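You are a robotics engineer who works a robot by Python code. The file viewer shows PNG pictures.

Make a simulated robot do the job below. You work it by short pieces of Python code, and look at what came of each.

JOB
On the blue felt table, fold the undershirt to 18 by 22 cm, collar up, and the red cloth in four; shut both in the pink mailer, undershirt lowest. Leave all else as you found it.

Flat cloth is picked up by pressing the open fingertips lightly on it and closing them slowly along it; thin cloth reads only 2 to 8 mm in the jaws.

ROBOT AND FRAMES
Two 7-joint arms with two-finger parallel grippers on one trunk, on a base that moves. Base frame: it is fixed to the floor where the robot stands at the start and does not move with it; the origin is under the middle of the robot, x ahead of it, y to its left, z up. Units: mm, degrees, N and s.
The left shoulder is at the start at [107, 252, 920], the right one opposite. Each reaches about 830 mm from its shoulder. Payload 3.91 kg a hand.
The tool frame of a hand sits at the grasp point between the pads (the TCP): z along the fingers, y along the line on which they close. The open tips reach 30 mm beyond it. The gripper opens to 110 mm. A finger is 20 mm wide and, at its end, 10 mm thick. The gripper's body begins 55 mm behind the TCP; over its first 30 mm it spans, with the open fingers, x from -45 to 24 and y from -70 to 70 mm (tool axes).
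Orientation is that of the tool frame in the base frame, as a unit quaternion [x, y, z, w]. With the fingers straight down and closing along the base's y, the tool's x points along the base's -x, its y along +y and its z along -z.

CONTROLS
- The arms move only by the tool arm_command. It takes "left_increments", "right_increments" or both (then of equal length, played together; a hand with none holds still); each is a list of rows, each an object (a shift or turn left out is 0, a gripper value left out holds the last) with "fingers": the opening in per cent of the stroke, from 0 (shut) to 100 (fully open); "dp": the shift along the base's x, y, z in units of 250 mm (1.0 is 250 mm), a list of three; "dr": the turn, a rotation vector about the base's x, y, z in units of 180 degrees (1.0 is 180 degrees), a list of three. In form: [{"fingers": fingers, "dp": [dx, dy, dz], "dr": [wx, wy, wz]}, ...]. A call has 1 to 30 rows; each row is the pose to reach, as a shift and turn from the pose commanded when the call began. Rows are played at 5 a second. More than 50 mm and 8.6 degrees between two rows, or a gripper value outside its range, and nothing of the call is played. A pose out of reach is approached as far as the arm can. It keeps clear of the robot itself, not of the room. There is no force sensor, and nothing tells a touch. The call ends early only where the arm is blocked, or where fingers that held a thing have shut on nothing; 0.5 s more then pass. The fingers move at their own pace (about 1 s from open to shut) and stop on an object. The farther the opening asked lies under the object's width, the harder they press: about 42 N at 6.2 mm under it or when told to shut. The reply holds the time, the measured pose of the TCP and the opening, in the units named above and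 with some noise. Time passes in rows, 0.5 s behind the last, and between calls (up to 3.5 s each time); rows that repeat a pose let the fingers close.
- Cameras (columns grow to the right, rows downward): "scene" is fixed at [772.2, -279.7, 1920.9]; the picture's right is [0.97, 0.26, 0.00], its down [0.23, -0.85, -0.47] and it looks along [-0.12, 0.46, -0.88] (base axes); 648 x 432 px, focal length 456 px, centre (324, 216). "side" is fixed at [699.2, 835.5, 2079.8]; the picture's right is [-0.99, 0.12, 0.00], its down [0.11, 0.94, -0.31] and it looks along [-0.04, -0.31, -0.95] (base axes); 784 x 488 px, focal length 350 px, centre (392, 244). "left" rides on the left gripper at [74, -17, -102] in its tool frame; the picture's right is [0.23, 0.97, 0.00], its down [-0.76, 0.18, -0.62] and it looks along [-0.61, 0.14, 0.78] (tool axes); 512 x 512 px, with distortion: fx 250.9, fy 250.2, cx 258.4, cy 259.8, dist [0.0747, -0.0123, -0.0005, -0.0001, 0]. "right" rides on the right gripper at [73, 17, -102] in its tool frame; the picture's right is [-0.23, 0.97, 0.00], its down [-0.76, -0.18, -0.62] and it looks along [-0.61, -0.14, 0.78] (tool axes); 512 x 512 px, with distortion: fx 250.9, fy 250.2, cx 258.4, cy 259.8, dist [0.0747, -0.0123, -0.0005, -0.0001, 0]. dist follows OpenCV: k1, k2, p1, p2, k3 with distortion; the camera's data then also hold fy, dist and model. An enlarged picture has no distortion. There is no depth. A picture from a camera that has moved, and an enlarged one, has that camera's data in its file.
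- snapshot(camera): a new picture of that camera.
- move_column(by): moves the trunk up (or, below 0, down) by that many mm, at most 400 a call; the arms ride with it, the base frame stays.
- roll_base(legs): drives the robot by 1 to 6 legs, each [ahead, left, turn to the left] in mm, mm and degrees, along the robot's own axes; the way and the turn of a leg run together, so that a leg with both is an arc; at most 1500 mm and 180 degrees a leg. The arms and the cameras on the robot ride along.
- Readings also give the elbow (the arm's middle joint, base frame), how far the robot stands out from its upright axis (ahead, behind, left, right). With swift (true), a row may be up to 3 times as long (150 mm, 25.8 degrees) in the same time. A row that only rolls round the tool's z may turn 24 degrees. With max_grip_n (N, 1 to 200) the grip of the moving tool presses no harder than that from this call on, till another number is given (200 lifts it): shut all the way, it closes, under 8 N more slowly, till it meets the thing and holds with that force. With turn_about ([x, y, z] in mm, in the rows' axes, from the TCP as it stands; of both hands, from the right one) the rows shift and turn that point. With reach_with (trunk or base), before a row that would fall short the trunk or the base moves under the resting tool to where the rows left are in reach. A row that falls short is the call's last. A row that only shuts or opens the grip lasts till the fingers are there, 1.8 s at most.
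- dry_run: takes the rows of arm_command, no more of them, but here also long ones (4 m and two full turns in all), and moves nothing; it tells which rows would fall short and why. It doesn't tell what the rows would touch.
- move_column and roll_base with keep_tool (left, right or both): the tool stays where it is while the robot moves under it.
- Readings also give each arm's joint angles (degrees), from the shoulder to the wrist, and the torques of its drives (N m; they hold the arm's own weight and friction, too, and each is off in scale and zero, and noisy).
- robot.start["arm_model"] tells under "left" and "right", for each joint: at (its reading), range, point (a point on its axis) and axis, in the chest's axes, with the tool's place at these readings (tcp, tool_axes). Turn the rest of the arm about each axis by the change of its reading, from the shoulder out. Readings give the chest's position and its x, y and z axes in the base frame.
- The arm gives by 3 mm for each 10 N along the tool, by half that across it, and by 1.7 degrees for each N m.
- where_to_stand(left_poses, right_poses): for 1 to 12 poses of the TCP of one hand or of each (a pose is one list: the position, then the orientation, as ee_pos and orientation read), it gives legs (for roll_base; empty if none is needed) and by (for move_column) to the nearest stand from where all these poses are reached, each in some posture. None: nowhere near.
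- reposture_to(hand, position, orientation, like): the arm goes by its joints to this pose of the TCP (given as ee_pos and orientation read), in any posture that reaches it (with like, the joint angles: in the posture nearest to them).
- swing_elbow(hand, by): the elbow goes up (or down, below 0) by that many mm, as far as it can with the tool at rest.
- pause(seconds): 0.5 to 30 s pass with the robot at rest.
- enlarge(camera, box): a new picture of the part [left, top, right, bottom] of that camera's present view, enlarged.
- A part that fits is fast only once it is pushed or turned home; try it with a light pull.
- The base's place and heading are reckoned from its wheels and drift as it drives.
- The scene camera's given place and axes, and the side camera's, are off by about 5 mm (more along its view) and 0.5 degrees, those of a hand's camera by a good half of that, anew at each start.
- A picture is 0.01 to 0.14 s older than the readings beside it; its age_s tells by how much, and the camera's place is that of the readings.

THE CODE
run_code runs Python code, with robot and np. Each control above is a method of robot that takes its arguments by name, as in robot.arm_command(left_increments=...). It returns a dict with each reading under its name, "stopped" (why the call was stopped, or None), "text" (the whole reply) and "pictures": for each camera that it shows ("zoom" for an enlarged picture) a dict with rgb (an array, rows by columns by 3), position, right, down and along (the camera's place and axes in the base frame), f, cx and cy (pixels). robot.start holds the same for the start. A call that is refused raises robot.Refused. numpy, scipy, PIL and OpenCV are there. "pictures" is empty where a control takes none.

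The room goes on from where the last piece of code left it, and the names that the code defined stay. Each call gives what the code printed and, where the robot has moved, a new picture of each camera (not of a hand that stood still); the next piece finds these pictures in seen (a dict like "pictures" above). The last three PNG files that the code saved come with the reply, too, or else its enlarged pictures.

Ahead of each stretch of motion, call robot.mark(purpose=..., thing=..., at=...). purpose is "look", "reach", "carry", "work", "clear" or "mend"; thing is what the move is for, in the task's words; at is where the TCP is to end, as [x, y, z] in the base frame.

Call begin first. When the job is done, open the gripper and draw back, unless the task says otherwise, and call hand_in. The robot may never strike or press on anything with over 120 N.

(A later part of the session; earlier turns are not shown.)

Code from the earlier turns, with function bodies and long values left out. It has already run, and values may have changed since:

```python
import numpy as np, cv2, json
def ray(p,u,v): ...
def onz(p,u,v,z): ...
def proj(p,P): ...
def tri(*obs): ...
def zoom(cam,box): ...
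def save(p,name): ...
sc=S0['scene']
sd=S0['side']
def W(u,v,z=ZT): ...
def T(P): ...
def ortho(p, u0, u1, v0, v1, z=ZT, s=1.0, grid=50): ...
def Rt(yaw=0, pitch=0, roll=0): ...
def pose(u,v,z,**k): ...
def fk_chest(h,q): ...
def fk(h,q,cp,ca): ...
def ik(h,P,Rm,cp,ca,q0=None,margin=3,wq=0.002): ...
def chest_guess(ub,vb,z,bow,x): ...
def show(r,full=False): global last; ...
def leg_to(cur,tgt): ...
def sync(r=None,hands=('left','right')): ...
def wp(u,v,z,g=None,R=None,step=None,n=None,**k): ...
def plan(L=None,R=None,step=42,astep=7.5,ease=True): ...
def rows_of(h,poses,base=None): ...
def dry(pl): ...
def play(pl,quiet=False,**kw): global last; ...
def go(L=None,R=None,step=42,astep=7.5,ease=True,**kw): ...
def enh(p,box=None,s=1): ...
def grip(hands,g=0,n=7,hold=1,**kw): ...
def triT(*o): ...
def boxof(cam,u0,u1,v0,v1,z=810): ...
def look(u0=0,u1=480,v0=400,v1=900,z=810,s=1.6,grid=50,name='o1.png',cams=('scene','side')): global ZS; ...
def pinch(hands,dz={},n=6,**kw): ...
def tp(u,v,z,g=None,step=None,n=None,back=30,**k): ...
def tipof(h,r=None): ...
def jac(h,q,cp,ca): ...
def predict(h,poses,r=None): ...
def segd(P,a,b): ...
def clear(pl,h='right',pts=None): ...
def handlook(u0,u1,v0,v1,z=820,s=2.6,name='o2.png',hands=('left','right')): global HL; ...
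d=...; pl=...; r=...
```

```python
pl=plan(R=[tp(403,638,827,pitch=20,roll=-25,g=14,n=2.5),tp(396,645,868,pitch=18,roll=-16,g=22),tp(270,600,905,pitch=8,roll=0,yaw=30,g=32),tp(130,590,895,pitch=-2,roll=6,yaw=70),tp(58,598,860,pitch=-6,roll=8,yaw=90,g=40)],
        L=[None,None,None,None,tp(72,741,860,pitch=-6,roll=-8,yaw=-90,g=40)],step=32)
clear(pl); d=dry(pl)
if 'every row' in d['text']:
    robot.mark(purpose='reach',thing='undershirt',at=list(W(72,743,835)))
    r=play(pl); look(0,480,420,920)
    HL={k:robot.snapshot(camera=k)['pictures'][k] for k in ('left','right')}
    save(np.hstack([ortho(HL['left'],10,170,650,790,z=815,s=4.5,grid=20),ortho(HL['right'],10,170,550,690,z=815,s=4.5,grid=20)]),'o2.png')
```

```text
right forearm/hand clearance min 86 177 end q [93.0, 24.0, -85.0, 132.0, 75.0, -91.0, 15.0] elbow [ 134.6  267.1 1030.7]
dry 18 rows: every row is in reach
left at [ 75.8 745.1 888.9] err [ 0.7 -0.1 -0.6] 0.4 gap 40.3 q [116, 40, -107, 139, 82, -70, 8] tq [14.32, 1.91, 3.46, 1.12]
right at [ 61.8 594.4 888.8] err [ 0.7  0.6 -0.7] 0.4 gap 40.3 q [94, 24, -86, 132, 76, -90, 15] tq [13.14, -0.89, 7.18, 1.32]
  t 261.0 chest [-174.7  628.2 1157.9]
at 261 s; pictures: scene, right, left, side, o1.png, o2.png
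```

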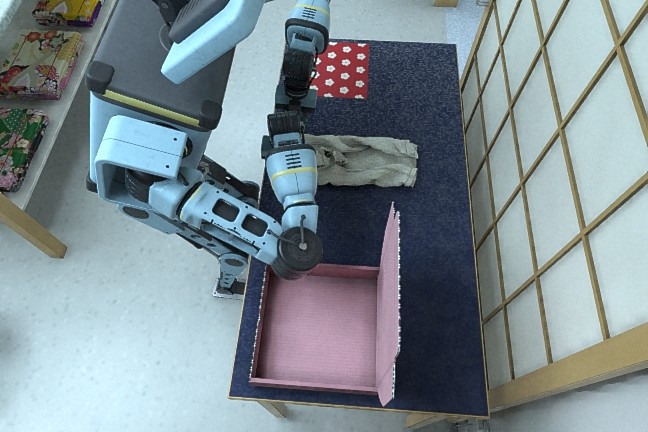

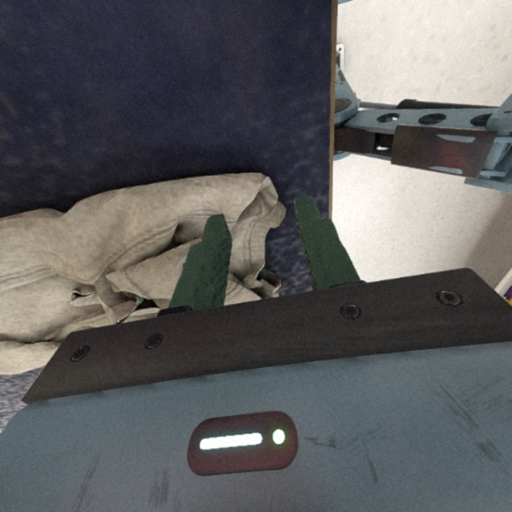

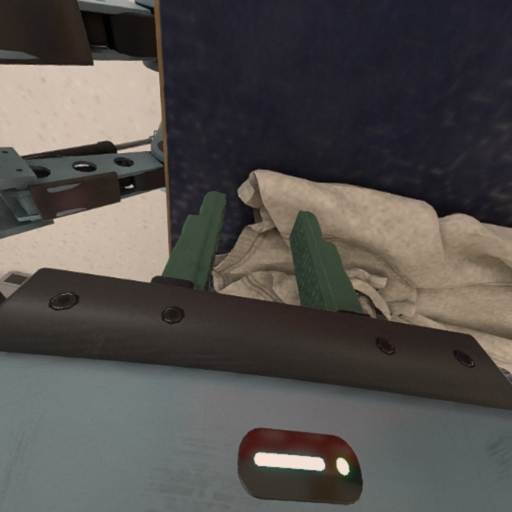

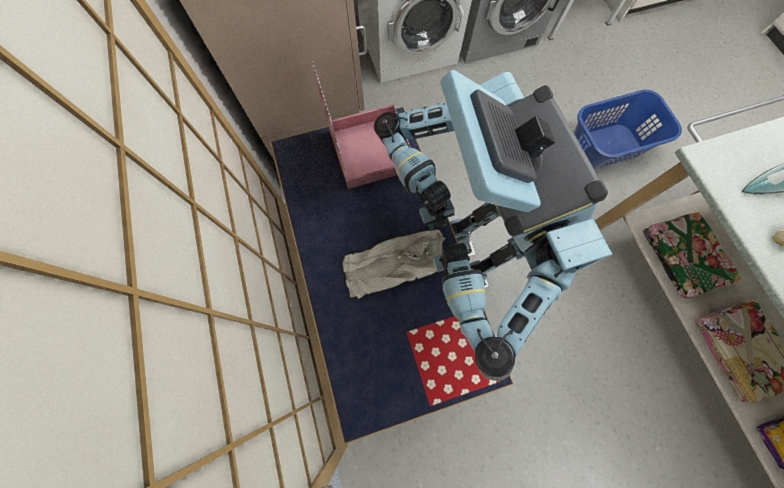

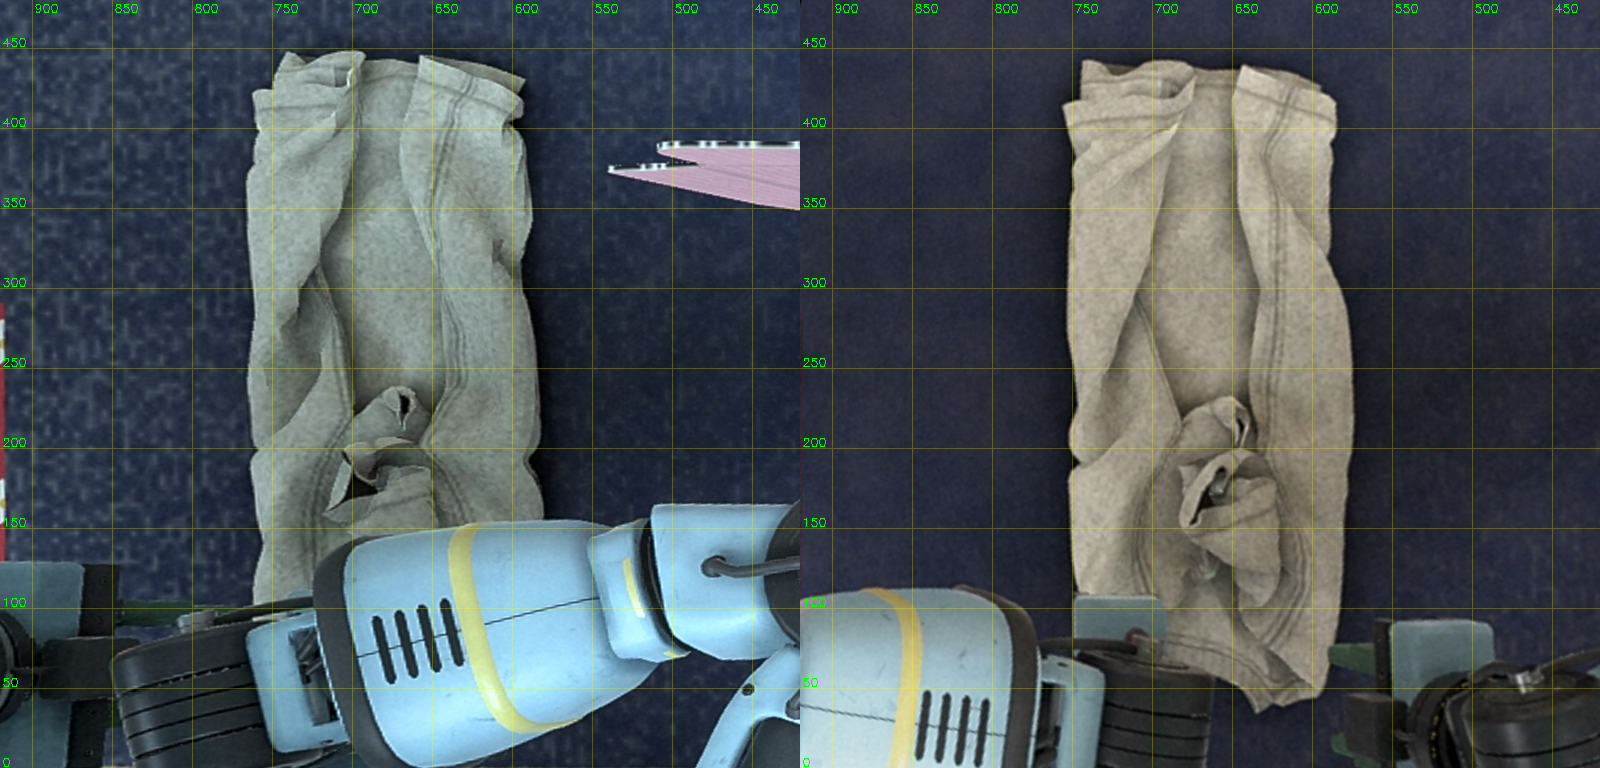

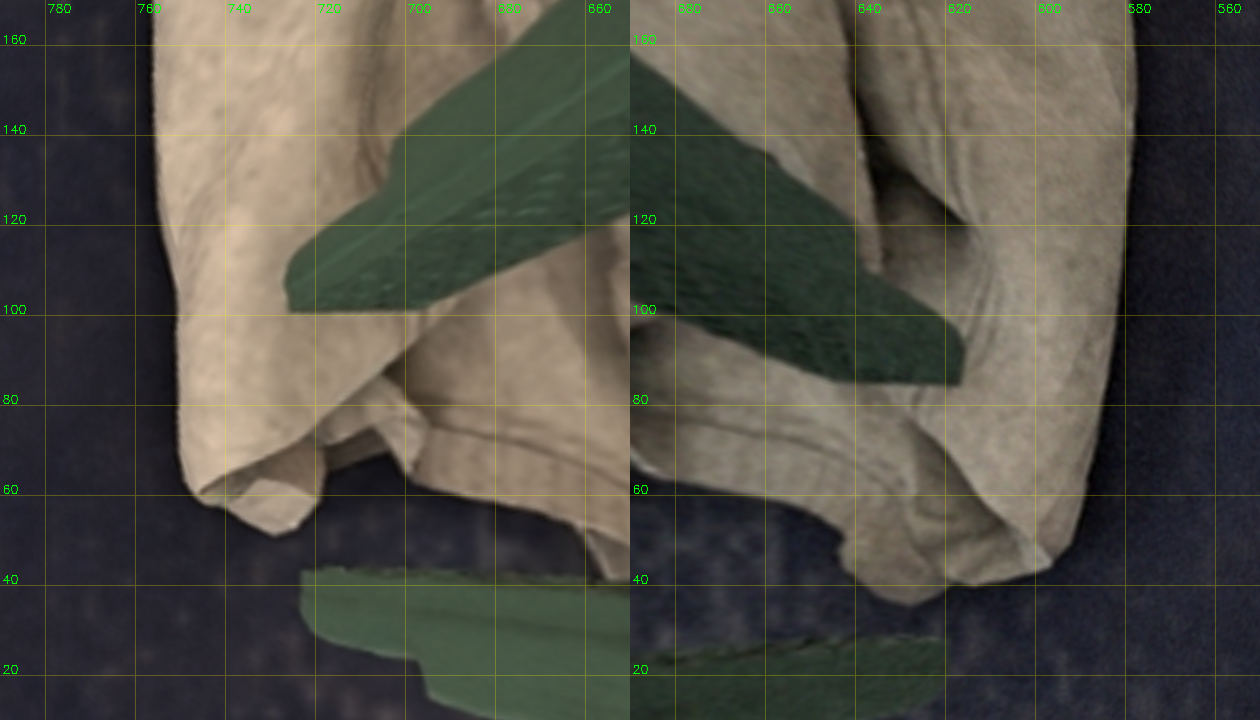

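```python
pl=plan(L=[tp(70,740,822,roll=-6,yaw=-90,pitch=1,g=42),tp(70,740,805,roll=-6,yaw=-90,pitch=1,step=7)],R=[tp(56,600,822,roll=6,yaw=90,pitch=1,g=42),tp(56,600,805,roll=6,yaw=90,pitch=1,step=7)],step=22)
clear(pl); d=dry(pl)
if 'every row' in d['text']:
    r=play(pl); print(tipof('left'),tipof('right'),T(r['right_elbow']))
    robot.mark(purpose='work',thing='undershirt',at=list(W(370,740,850)))
    r=pinch(['left','right'],n=3)
```

```text
right forearm/hand clearance min 135 260 end q [90.0, 22.0, -95.0, 132.0, 60.0, -90.0, 19.0] elbow [ 129.4  278.5 1010.2]
dry 6 rows: every row is in reach
left at [ 70.5 743.3 835.6] err [1.  0.2 0.8] 0.2 gap 40.3 q [110, 36, -114, 140, 63, -71, 18] tq [12.88, 1.73, 2.0, 1.57]
right at [ 55.7 597.3 834.3] err [ 0.2  0.4 -0.5] 0.2 gap 40.3 q [91, 22, -95, 132, 60, -89, 20] tq [11.7, -1.14, 6.16, 2.23]
  t 262.7 chest [-174.4  628.5 1156.6]
[ 71.1 740.2 805.8] [ 56.3 600.5 804.5] [ 130.9  278.3 1012. ]
left at [ 70.6 743.9 835.6] err [1.1 0.8 0.8] 0.2 gap 4.6 q [110, 36, -114, 140, 63, -71, 18] tq [12.79, 1.32, 2.29, 1.79]
right at [ 55.9 597.2 834.8] err [0.4 0.3 0. ] 0.3 gap 2.1 q [91, 22, -95, 132, 60, -89, 20] tq [11.52, -1.47, 5.74, 2.19]
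  t 269.1 chest [-174.4  628.6 1156.6]
at 269 s; pictures: scene, right, left, side
```

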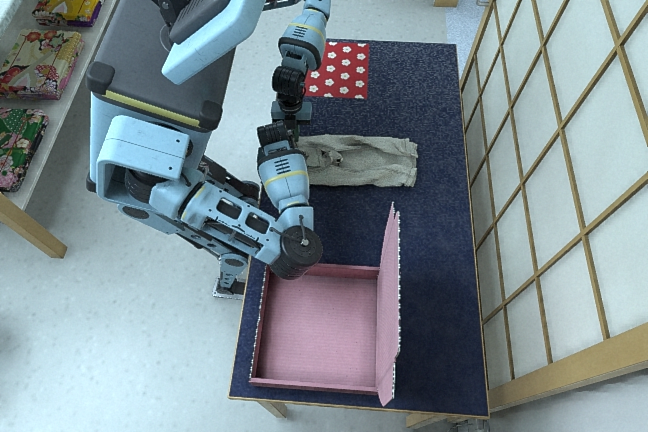

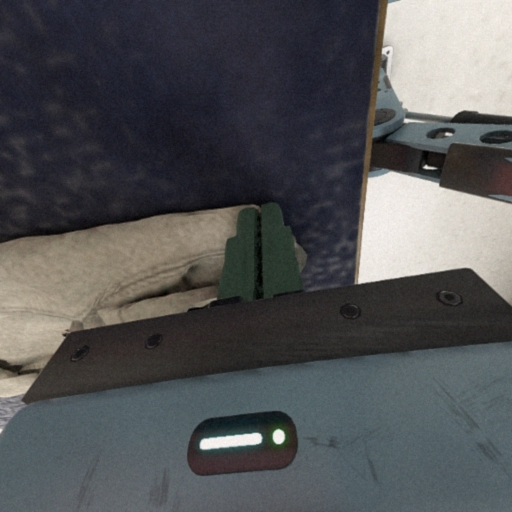

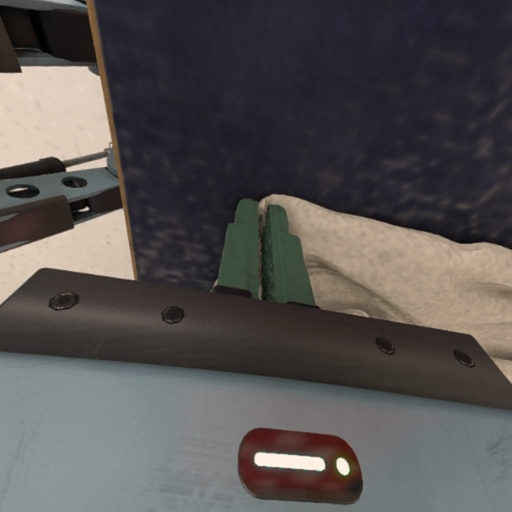

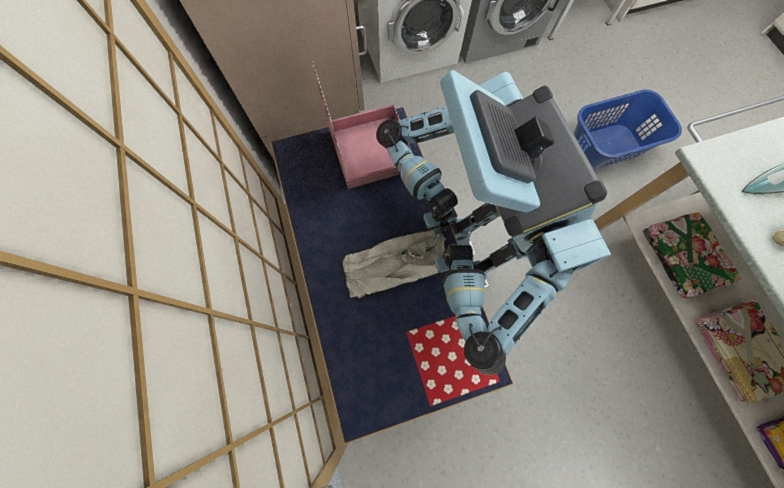

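```python
pr=[(50,860,-3),(40,930,-12),(35,978,-15),(95,994,-12),(160,990,-8)]
plf=[(63,857,-3),(50,923,-12),(43,968,-15),(97,982,-12),(158,978,-8)]
pl=plan(L=[tp(u,740,z,roll=-6,yaw=-90,pitch=p) for u,z,p in plf],R=[tp(u,598,z,roll=6,yaw=90,pitch=p) for u,z,p in pr],step=22)
clear(pl); d=dry(pl)
if 'every row' in d['text']:
    r=play(pl); look(0,480,420,920)
```

```text
right forearm/hand clearance min 101 193 end q [108.0, 21.0, -71.0, 113.0, 97.0, -102.0, 2.0] elbow [ 160.7  282.6 1113.2]
dry 15 rows: every row is in reach
left at [ 162.8  743.5 1007.4] err [ 0.6  0.4 -0.1] 0.1 gap 4.4 q [127, 39, -95, 121, 108, -82, -9] tq [15.88, 0.87, 4.62, -1.07]
right at [ 165.   594.6 1019.2] err [ 0.8 -0.3 -0.3] 0.1 gap 2.1 q [110, 22, -74, 112, 99, -98, 1] tq [15.88, -0.92, 7.9, -0.77]
  t 272.6 chest [-175.4  628.1 1160. ]
at 273 s; pictures: scene, right, left, side, o1.png
```

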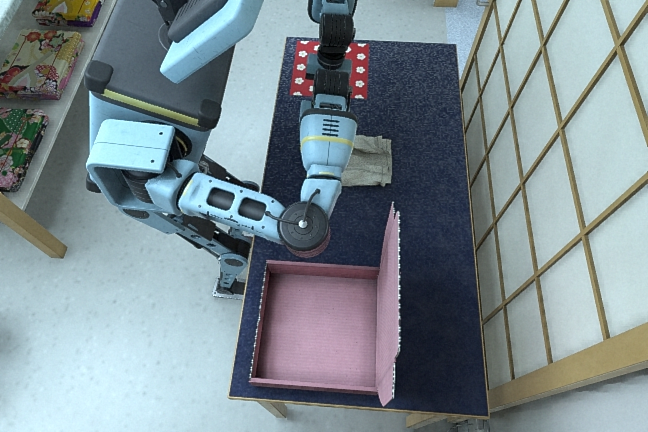

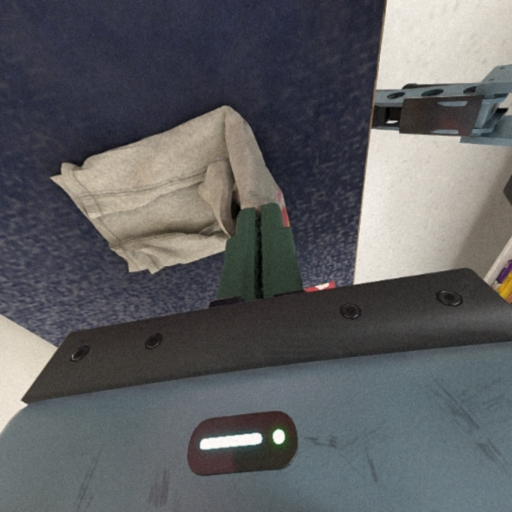

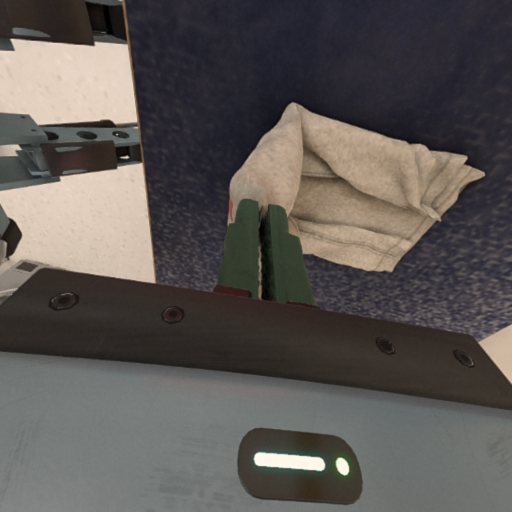

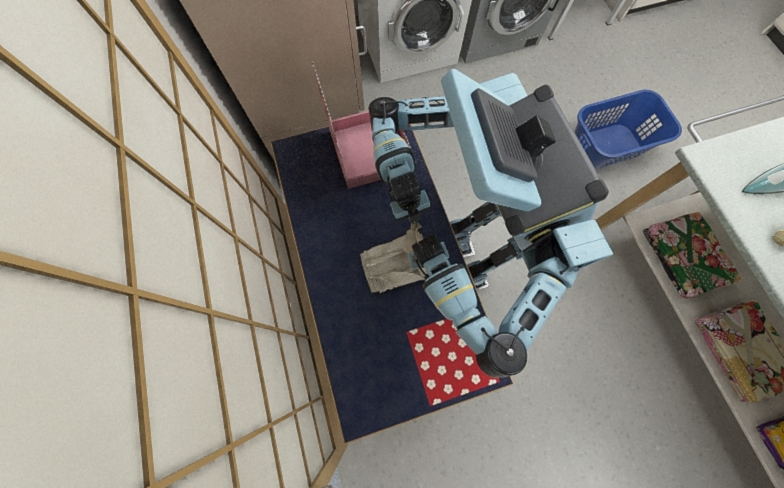

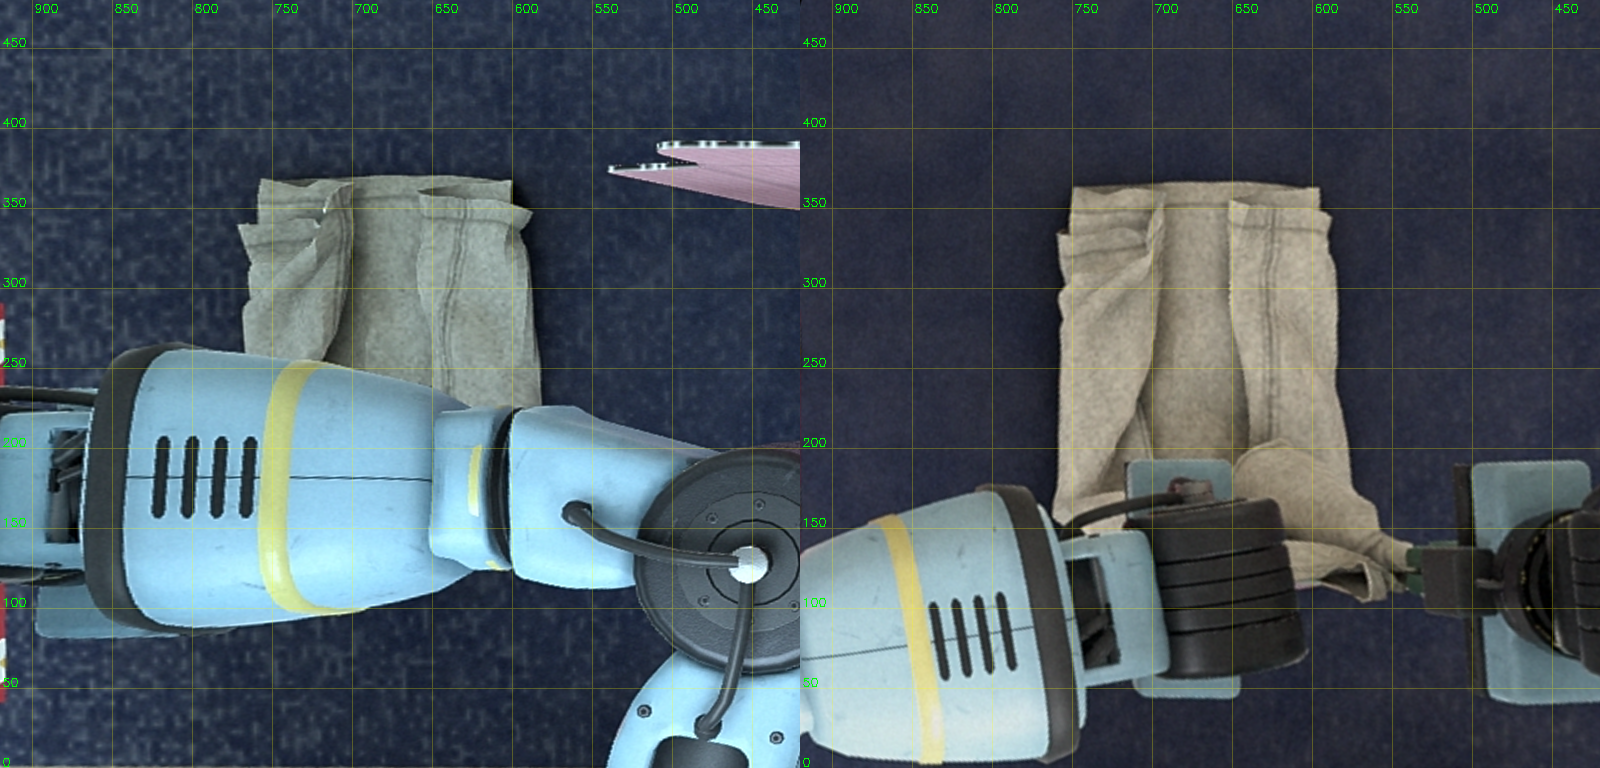

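```python
pr=[(215,990,-4),(290,958,0),(358,895,2),(396,832,3)]
plf=[(213,978,-4),(284,948,0),(348,890,2),(385,832,3)]
pl=plan(L=[tp(u,743,z,roll=-6,yaw=-90,pitch=p) for u,z,p in plf],R=[tp(u,595,z,roll=6,yaw=90,pitch=p) for u,z,p in pr],step=22)
clear(pl); d=dry(pl)
if 'every row' in d['text']:
    robot.mark(purpose='work',thing='undershirt',at=list(W(384,746,862)))
    r=play(pl); look(130,480,520,820,s=2.4,z=820); print(T(r['right_elbow'])); handlook(160,460,540,800)
```

```text
right forearm/hand clearance min 46 137 end q [102.0, 8.0, -84.0, 59.0, 78.0, -80.0, -40.0] elbow [ 165.7  355.7 1075.2]
dry 15 rows: every row is in reach
left at [384.3 746.5 860.9] err [ 0.9  0.4 -0.9] 0.1 gap 4.4 q [111, 23, -100, 73, 91, -71, -40] tq [22.58, 1.98, 4.45, -0.62]
right at [395.  592.6 860.9] err [ 0.6  0.7 -0.9] 0.4 gap 2.1 q [101, 8, -82, 59, 77, -81, -40] tq [20.43, -1.02, 6.77, 1.13]
  t 277.9 chest [-174.8  628.2 1157.8]
[ 166.3  357.  1070.9]
at 279 s; pictures: scene, right, left, side, o1.png, o2.png
```

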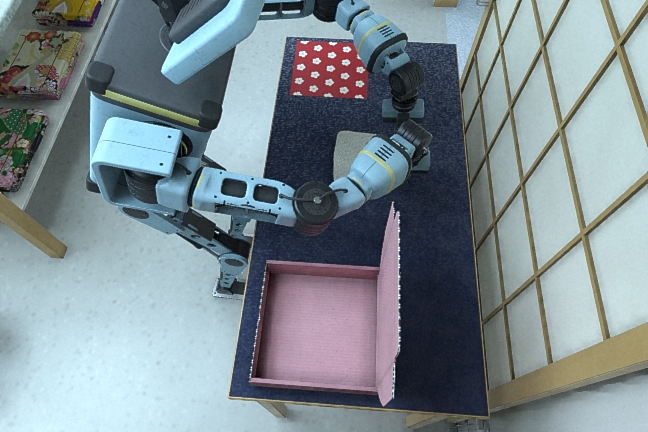

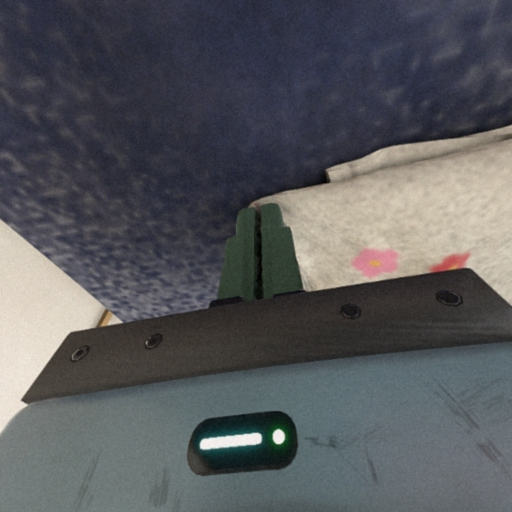

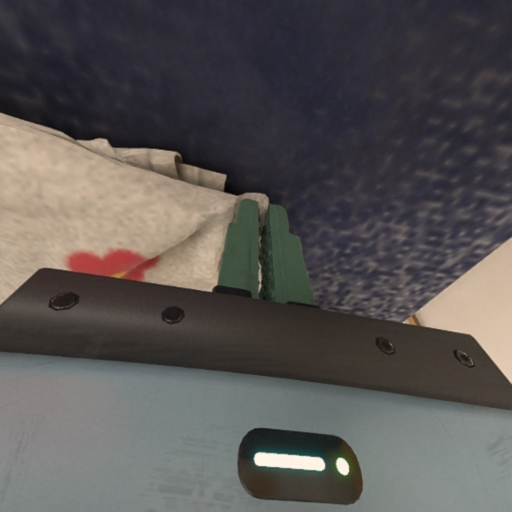

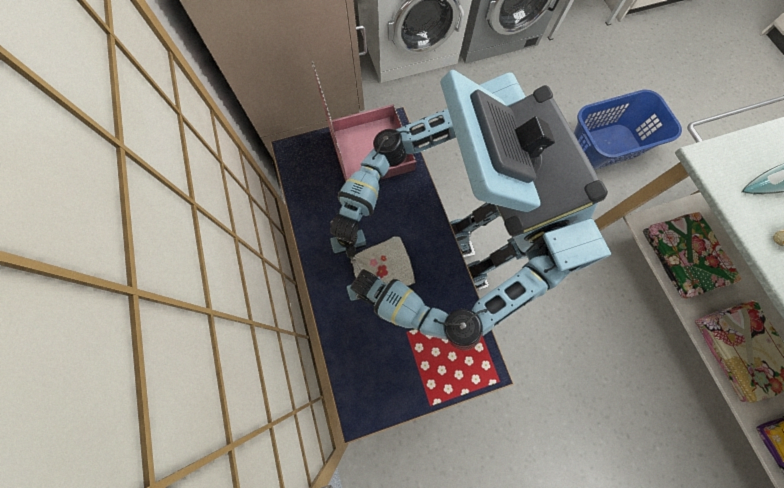

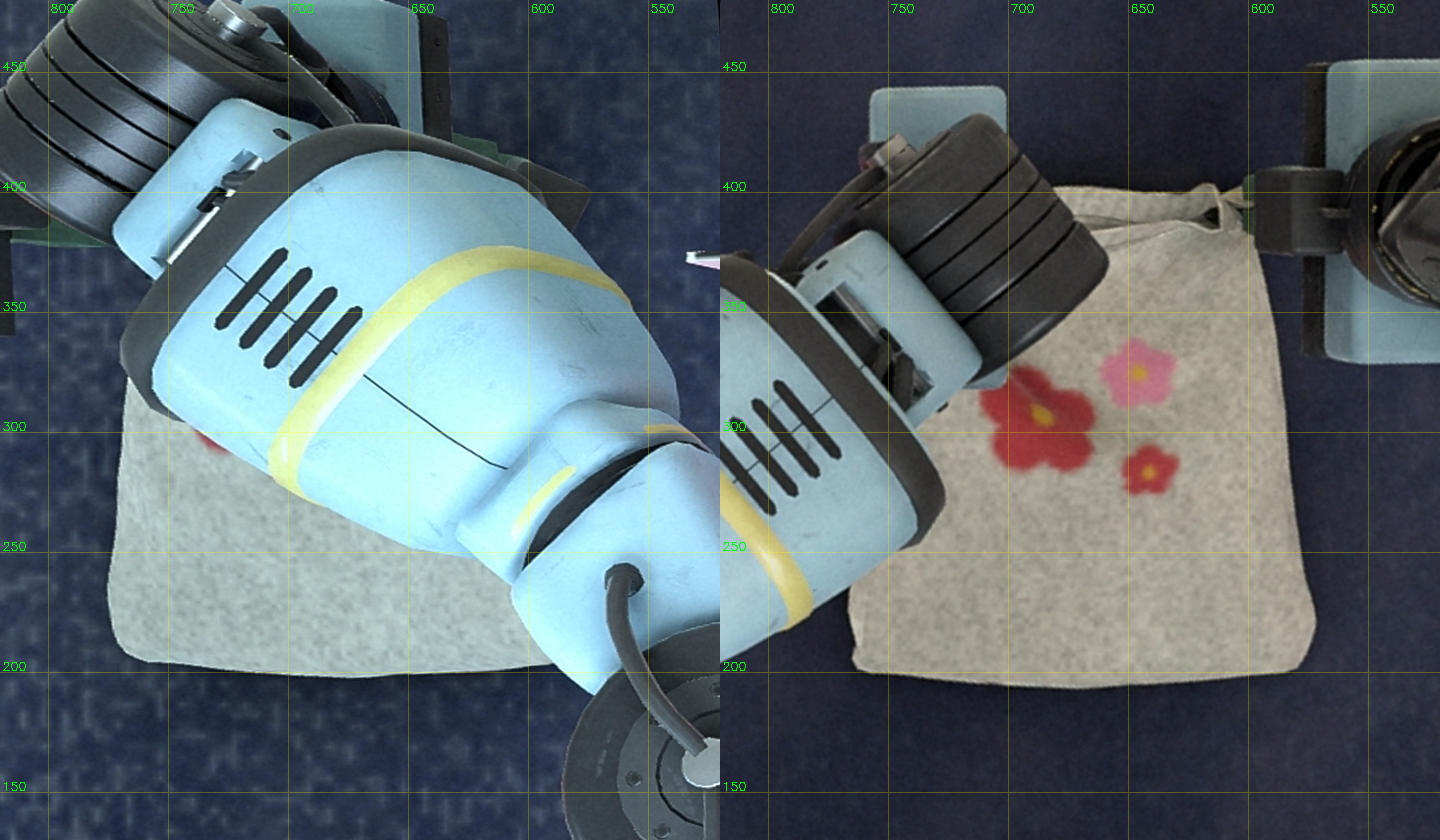

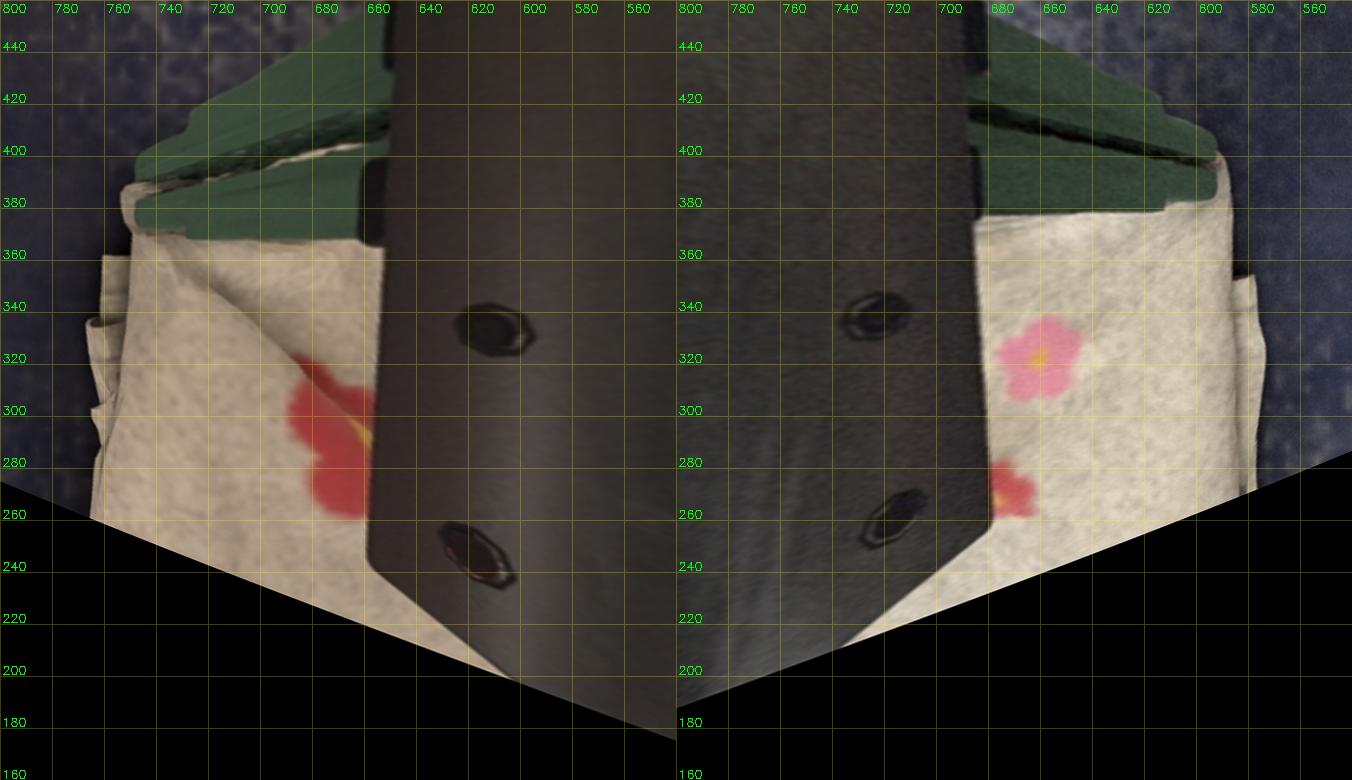

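```python
pl=plan(L=[tp(390,744,817,roll=-6,yaw=-90,pitch=3,step=8),tp(392,744,818,roll=-6,yaw=-90,pitch=3,g=20,n=3),tp(408,746,832,roll=-6,yaw=-90,pitch=5,g=24,step=12),tp(404,756,880,roll=-6,yaw=-90,pitch=8,g=28),tp(330,850,960,roll=-3,yaw=-70,pitch=6,g=34)],
        R=[tp(399,594,817,roll=6,yaw=90,pitch=3,step=8),tp(401,594,818,roll=6,yaw=90,pitch=3,g=20,n=3),tp(416,593,832,roll=6,yaw=90,pitch=6,g=24,step=12),tp(410,586,880,roll=6,yaw=90,pitch=10,g=28),tp(250,520,960,roll=3,yaw=70,pitch=6,g=34)],step=30)
clear(pl); d=dry(pl)
if 'every row' in d['text']:
    robot.mark(purpose='clear',thing='undershirt',at=list(W(328,851,990)))
    r=play(pl); look(130,480,520,820,s=2.4,z=820); handlook(160,460,540,800)
```

```text
right forearm/hand clearance min 38 103 end q [108.0, 32.0, -76.0, 112.0, 83.0, -97.0, 7.0] elbow [ 135.4  220.  1118.4]
dry 16 rows: every row is in reach
left at [327.3 851.8 988.9] err [ 0.4  0.2 -0.9] 0.3 gap 34.0 q [126, 45, -100, 99, 94, -80, -16] tq [18.89, -0.11, 5.79, -1.53]
right at [247.9 518.2 989.1] err [ 1.  -0.2 -0.7] 0.2 gap 34.2 q [110, 33, -78, 112, 83, -96, 8] tq [16.82, -1.14, 8.62, -0.88]
  t 291.2 chest [-174.6  628.1 1157.7]
at 291 s; pictures: scene, right, left, side, o1.png, o2.png
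```

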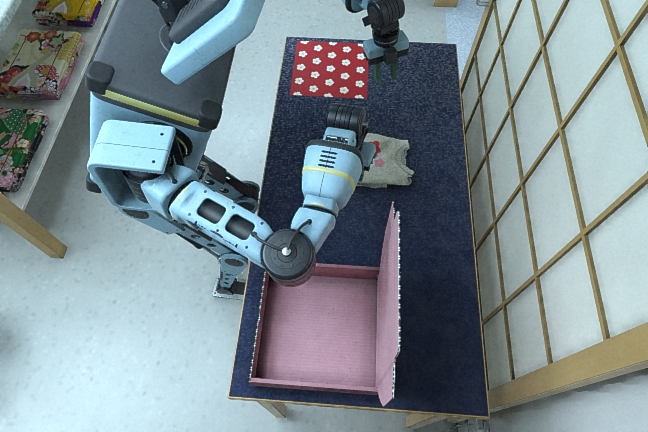

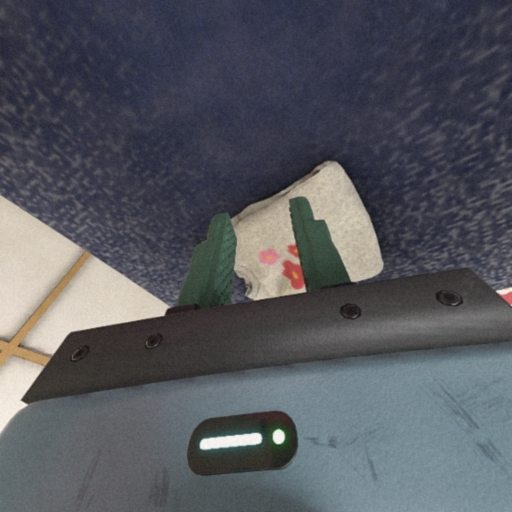

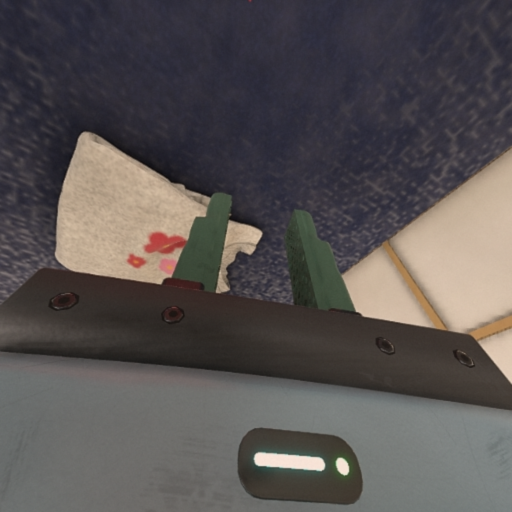

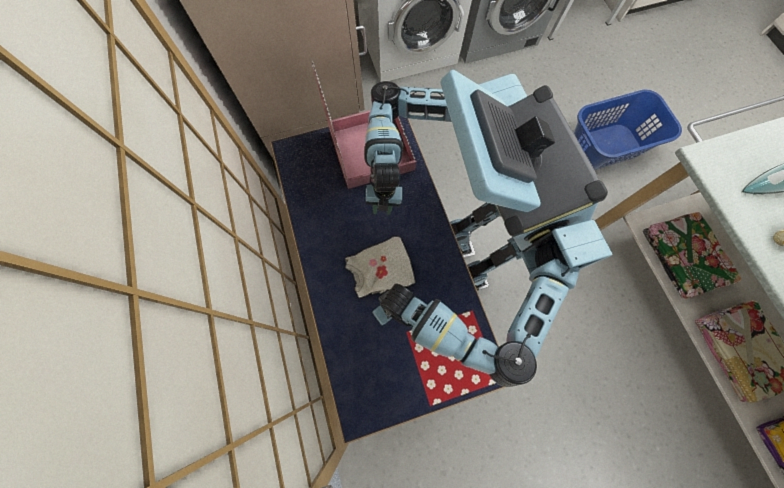

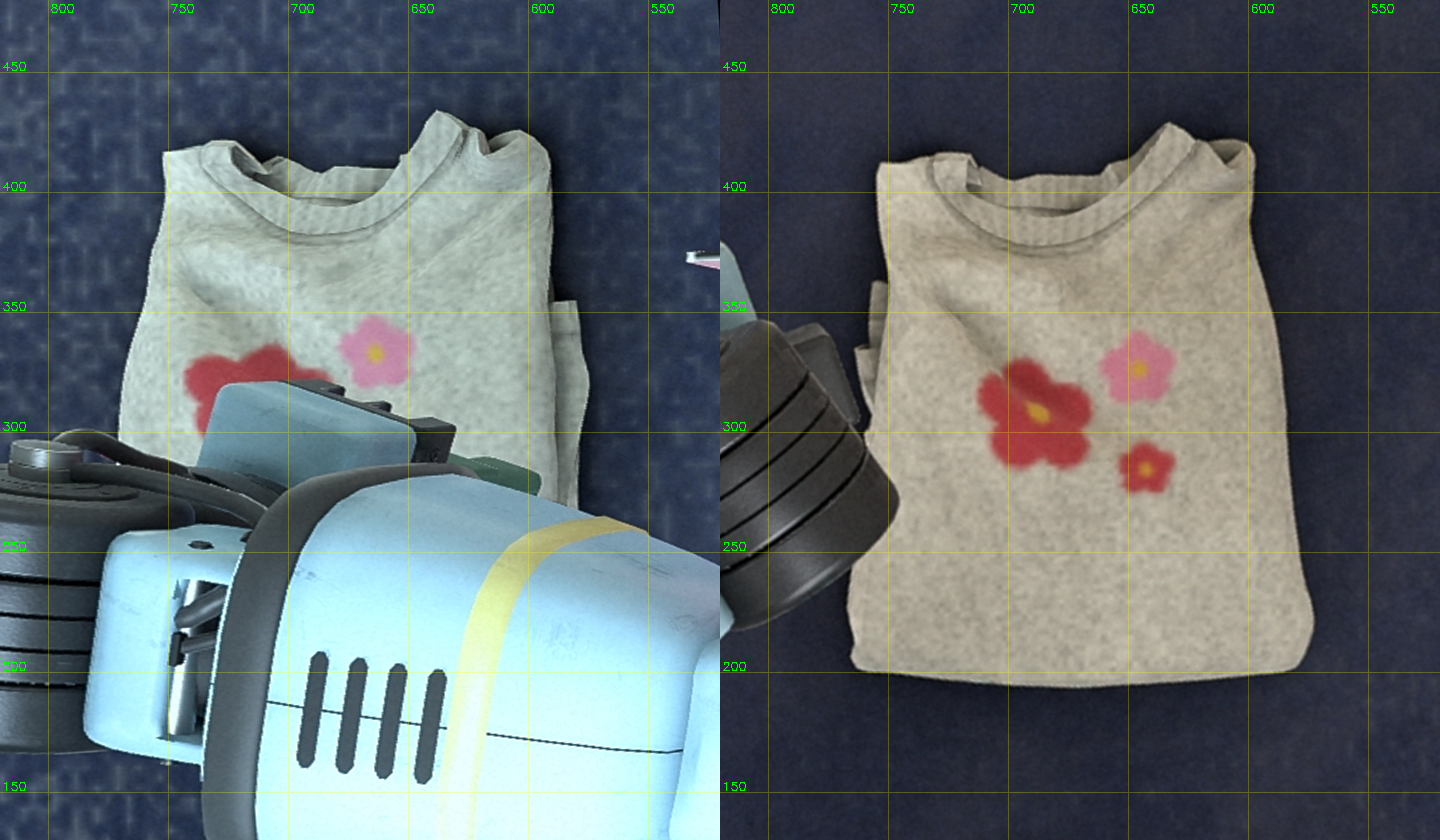

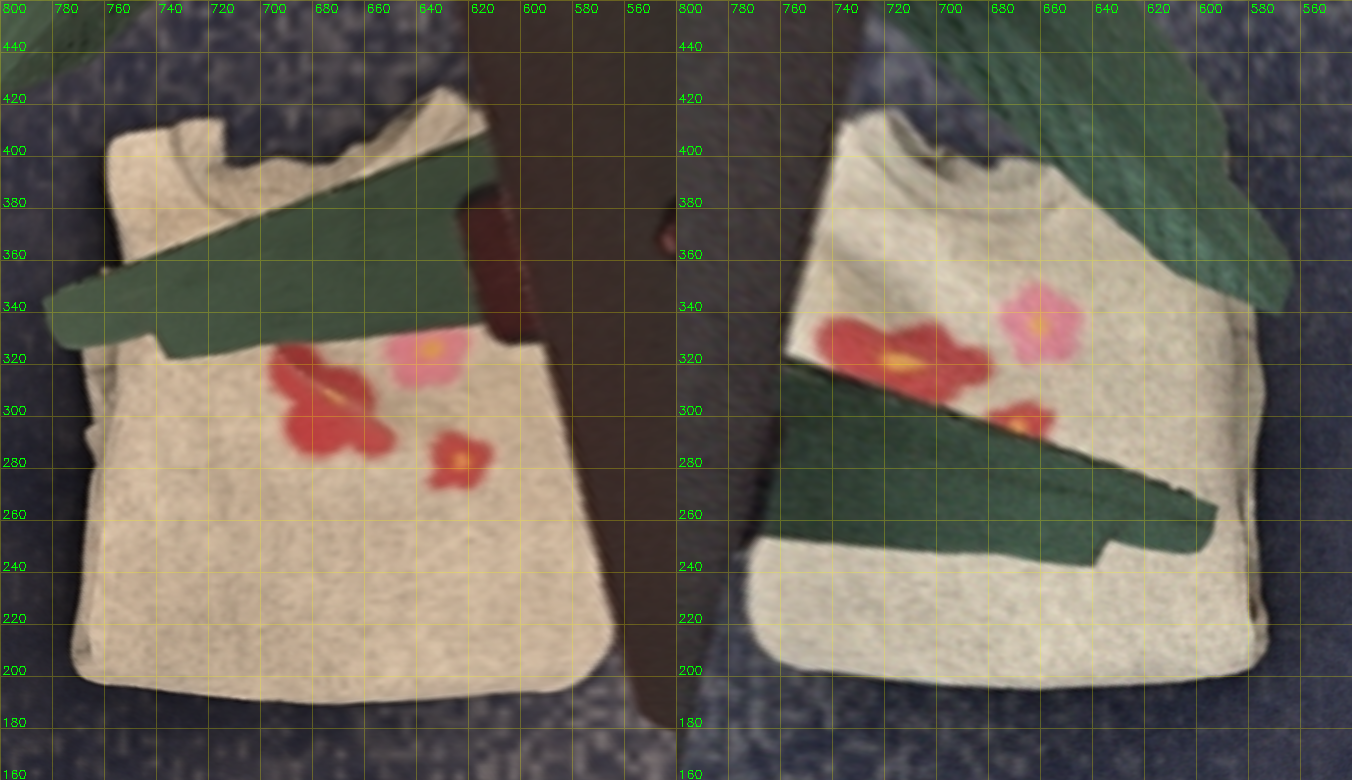

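```python
print('ironing leg',T(onz(sd,586,232,0)),'board corner',T(onz(sd,678,151,850)),'shelf',T(onz(sd,626,218,450)),T(onz(sd,784,450,450)),'basket',T(onz(sd,582,150,250)))
print('shelf scene',T(onz(sc,62,255,0)))
```

```text
ironing leg [-1037.9   634.9     0. ] board corner [-984.1  579.2  850. ] shelf [-961.3  705.6  450. ] [-1063.5  1816.1   450. ] basket [-1093.    196.2   250. ]
shelf scene [-1030.2   630.4     0. ]
at 291 s; pictures: none, as the robot has not moved
```

```python
def drive(u,v,hd=10.85,**kw):
    cur=last['robot x, y, heading']; lg=leg_to(cur,list(W(u,v)[:2])+[hd])
    if abs(lg[2])<0.6:
        lg=leg_to(cur,list(W(u,v)[:2])+[cur[2]])
    r=robot.roll_base(legs=[lg],**kw); show(r); sync(r); b=r['robot x, y, heading']; print('base T',T([b[0],b[1],0]),lg); return r
robot.mark(purpose='reach',thing='red cloth',at=list(W(48,1156,835)))
r=drive(-255,1020)
handlook(0,420,560,1230,z=806,s=1.1)
```

```text
t 295.4 stopped: None
left T [ 293.8 1238.8  989. ] gap 34.0 q [126.4, 44.6, -99.9, 98.6, 94.0, -80.6, -16.1] elb [  67.4 1477.7 1192. ]
right T [214.8 905.8 989.3] gap 34.2 q [110.0, 32.7, -78.3, 111.8, 83.4, -95.6, 7.5] elb [ 102.7  605.6 1126. ]
base [93.2, 745.6, 10.4] chest [-208.  1014.9 1157.8] bow 25.6 [-412.0, 103.0]
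base T [-249.7 1017.8    0. ] [-35.5, 392.6, 0.0]
at 295 s; pictures: scene, right, left, side, o2.png
```

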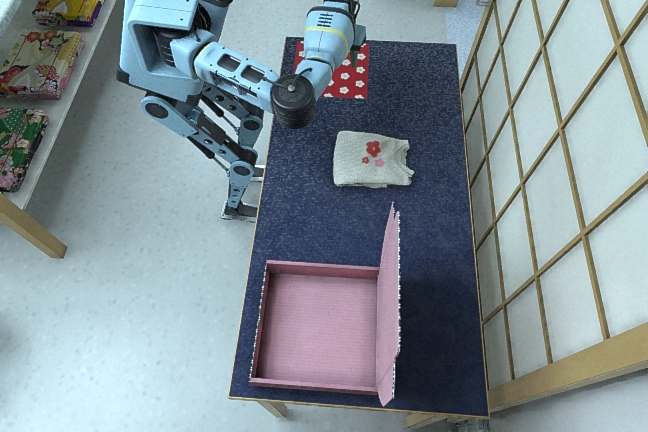

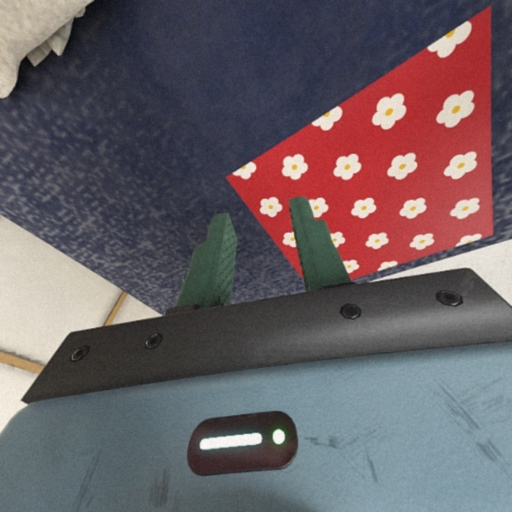

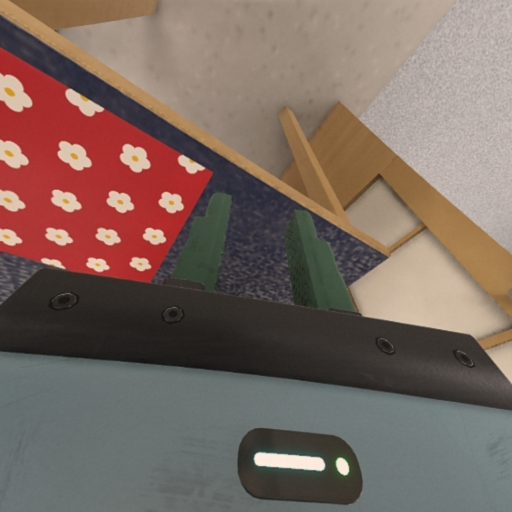

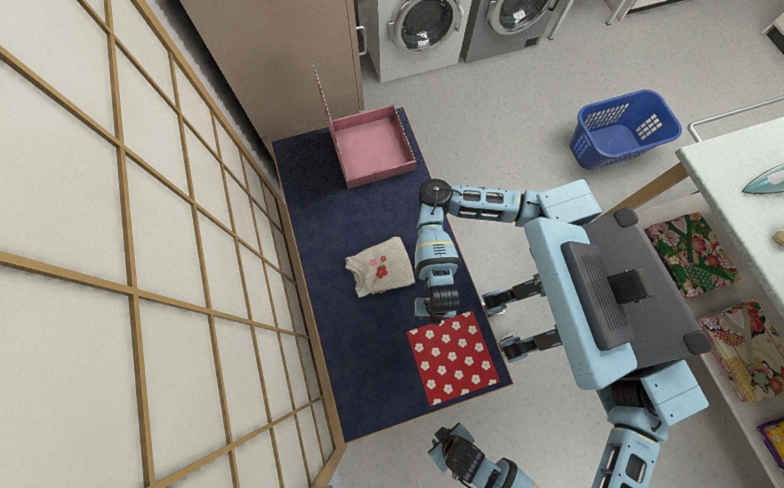

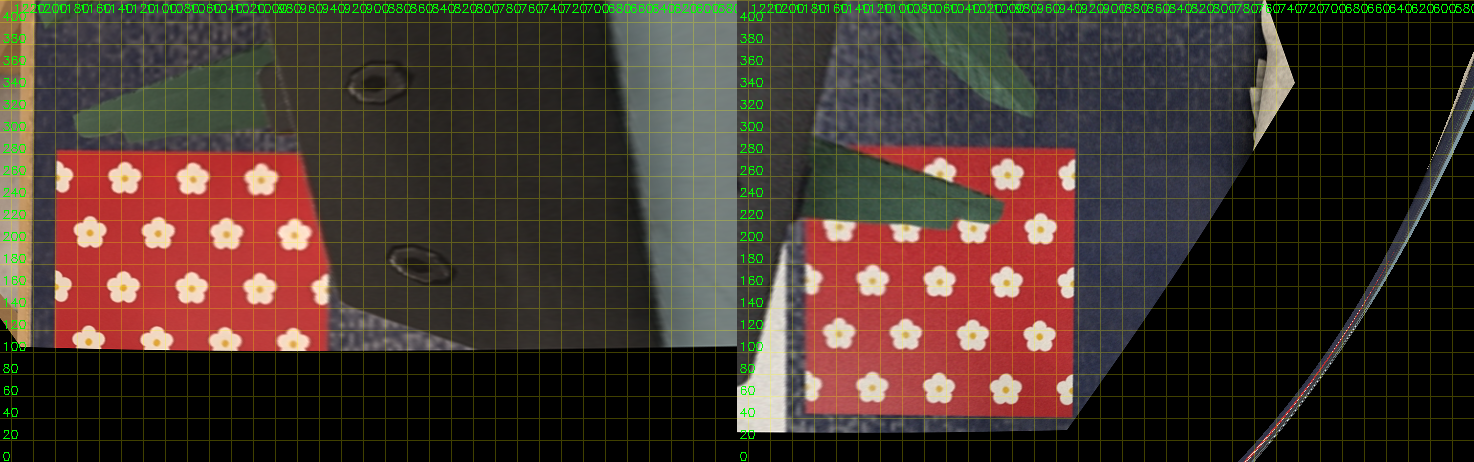

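```python
pl=plan(L=[tp(120,1185,905,yaw=-90,g=36),tp(48,1160,850,yaw=-90)],R=[tp(100,925,905,yaw=90,g=36),tp(48,938,850,yaw=90)],step=34)
d=dry(pl)
if 'every row' in d['text']:
    r=play(pl); look(150,460,540,800,s=2.8,z=820)
    HL={k:robot.snapshot(camera=k)['pictures'][k] for k in ('left','right')}
    save(np.hstack([ortho(HL['left'],0,200,1080,1210,z=805,s=4,grid=20),ortho(HL['right'],0,200,890,1020,z=805,s=4,grid=20)]),'o2.png')
```

```text
dry 10 rows: every row is in reach
left at [  48.2 1160.3  880.3] err [0.2 0.3 0.3] 0.3 gap 34.0 q [116, 40, -109, 141, 75, -78, 13] tq [13.41, 1.94, 3.37, 1.05]
right at [ 47.4 938.5 879.9] err [-0.6  0.5 -0.1] 0.3 gap 34.2 q [98, 27, -91, 134, 73, -94, 16] tq [12.78, -0.52, 6.83, 0.94]
  t 297.8 chest [-207.7 1014.9 1157.1]
at 298 s; pictures: scene, right, left, side, o1.png, o2.png
```

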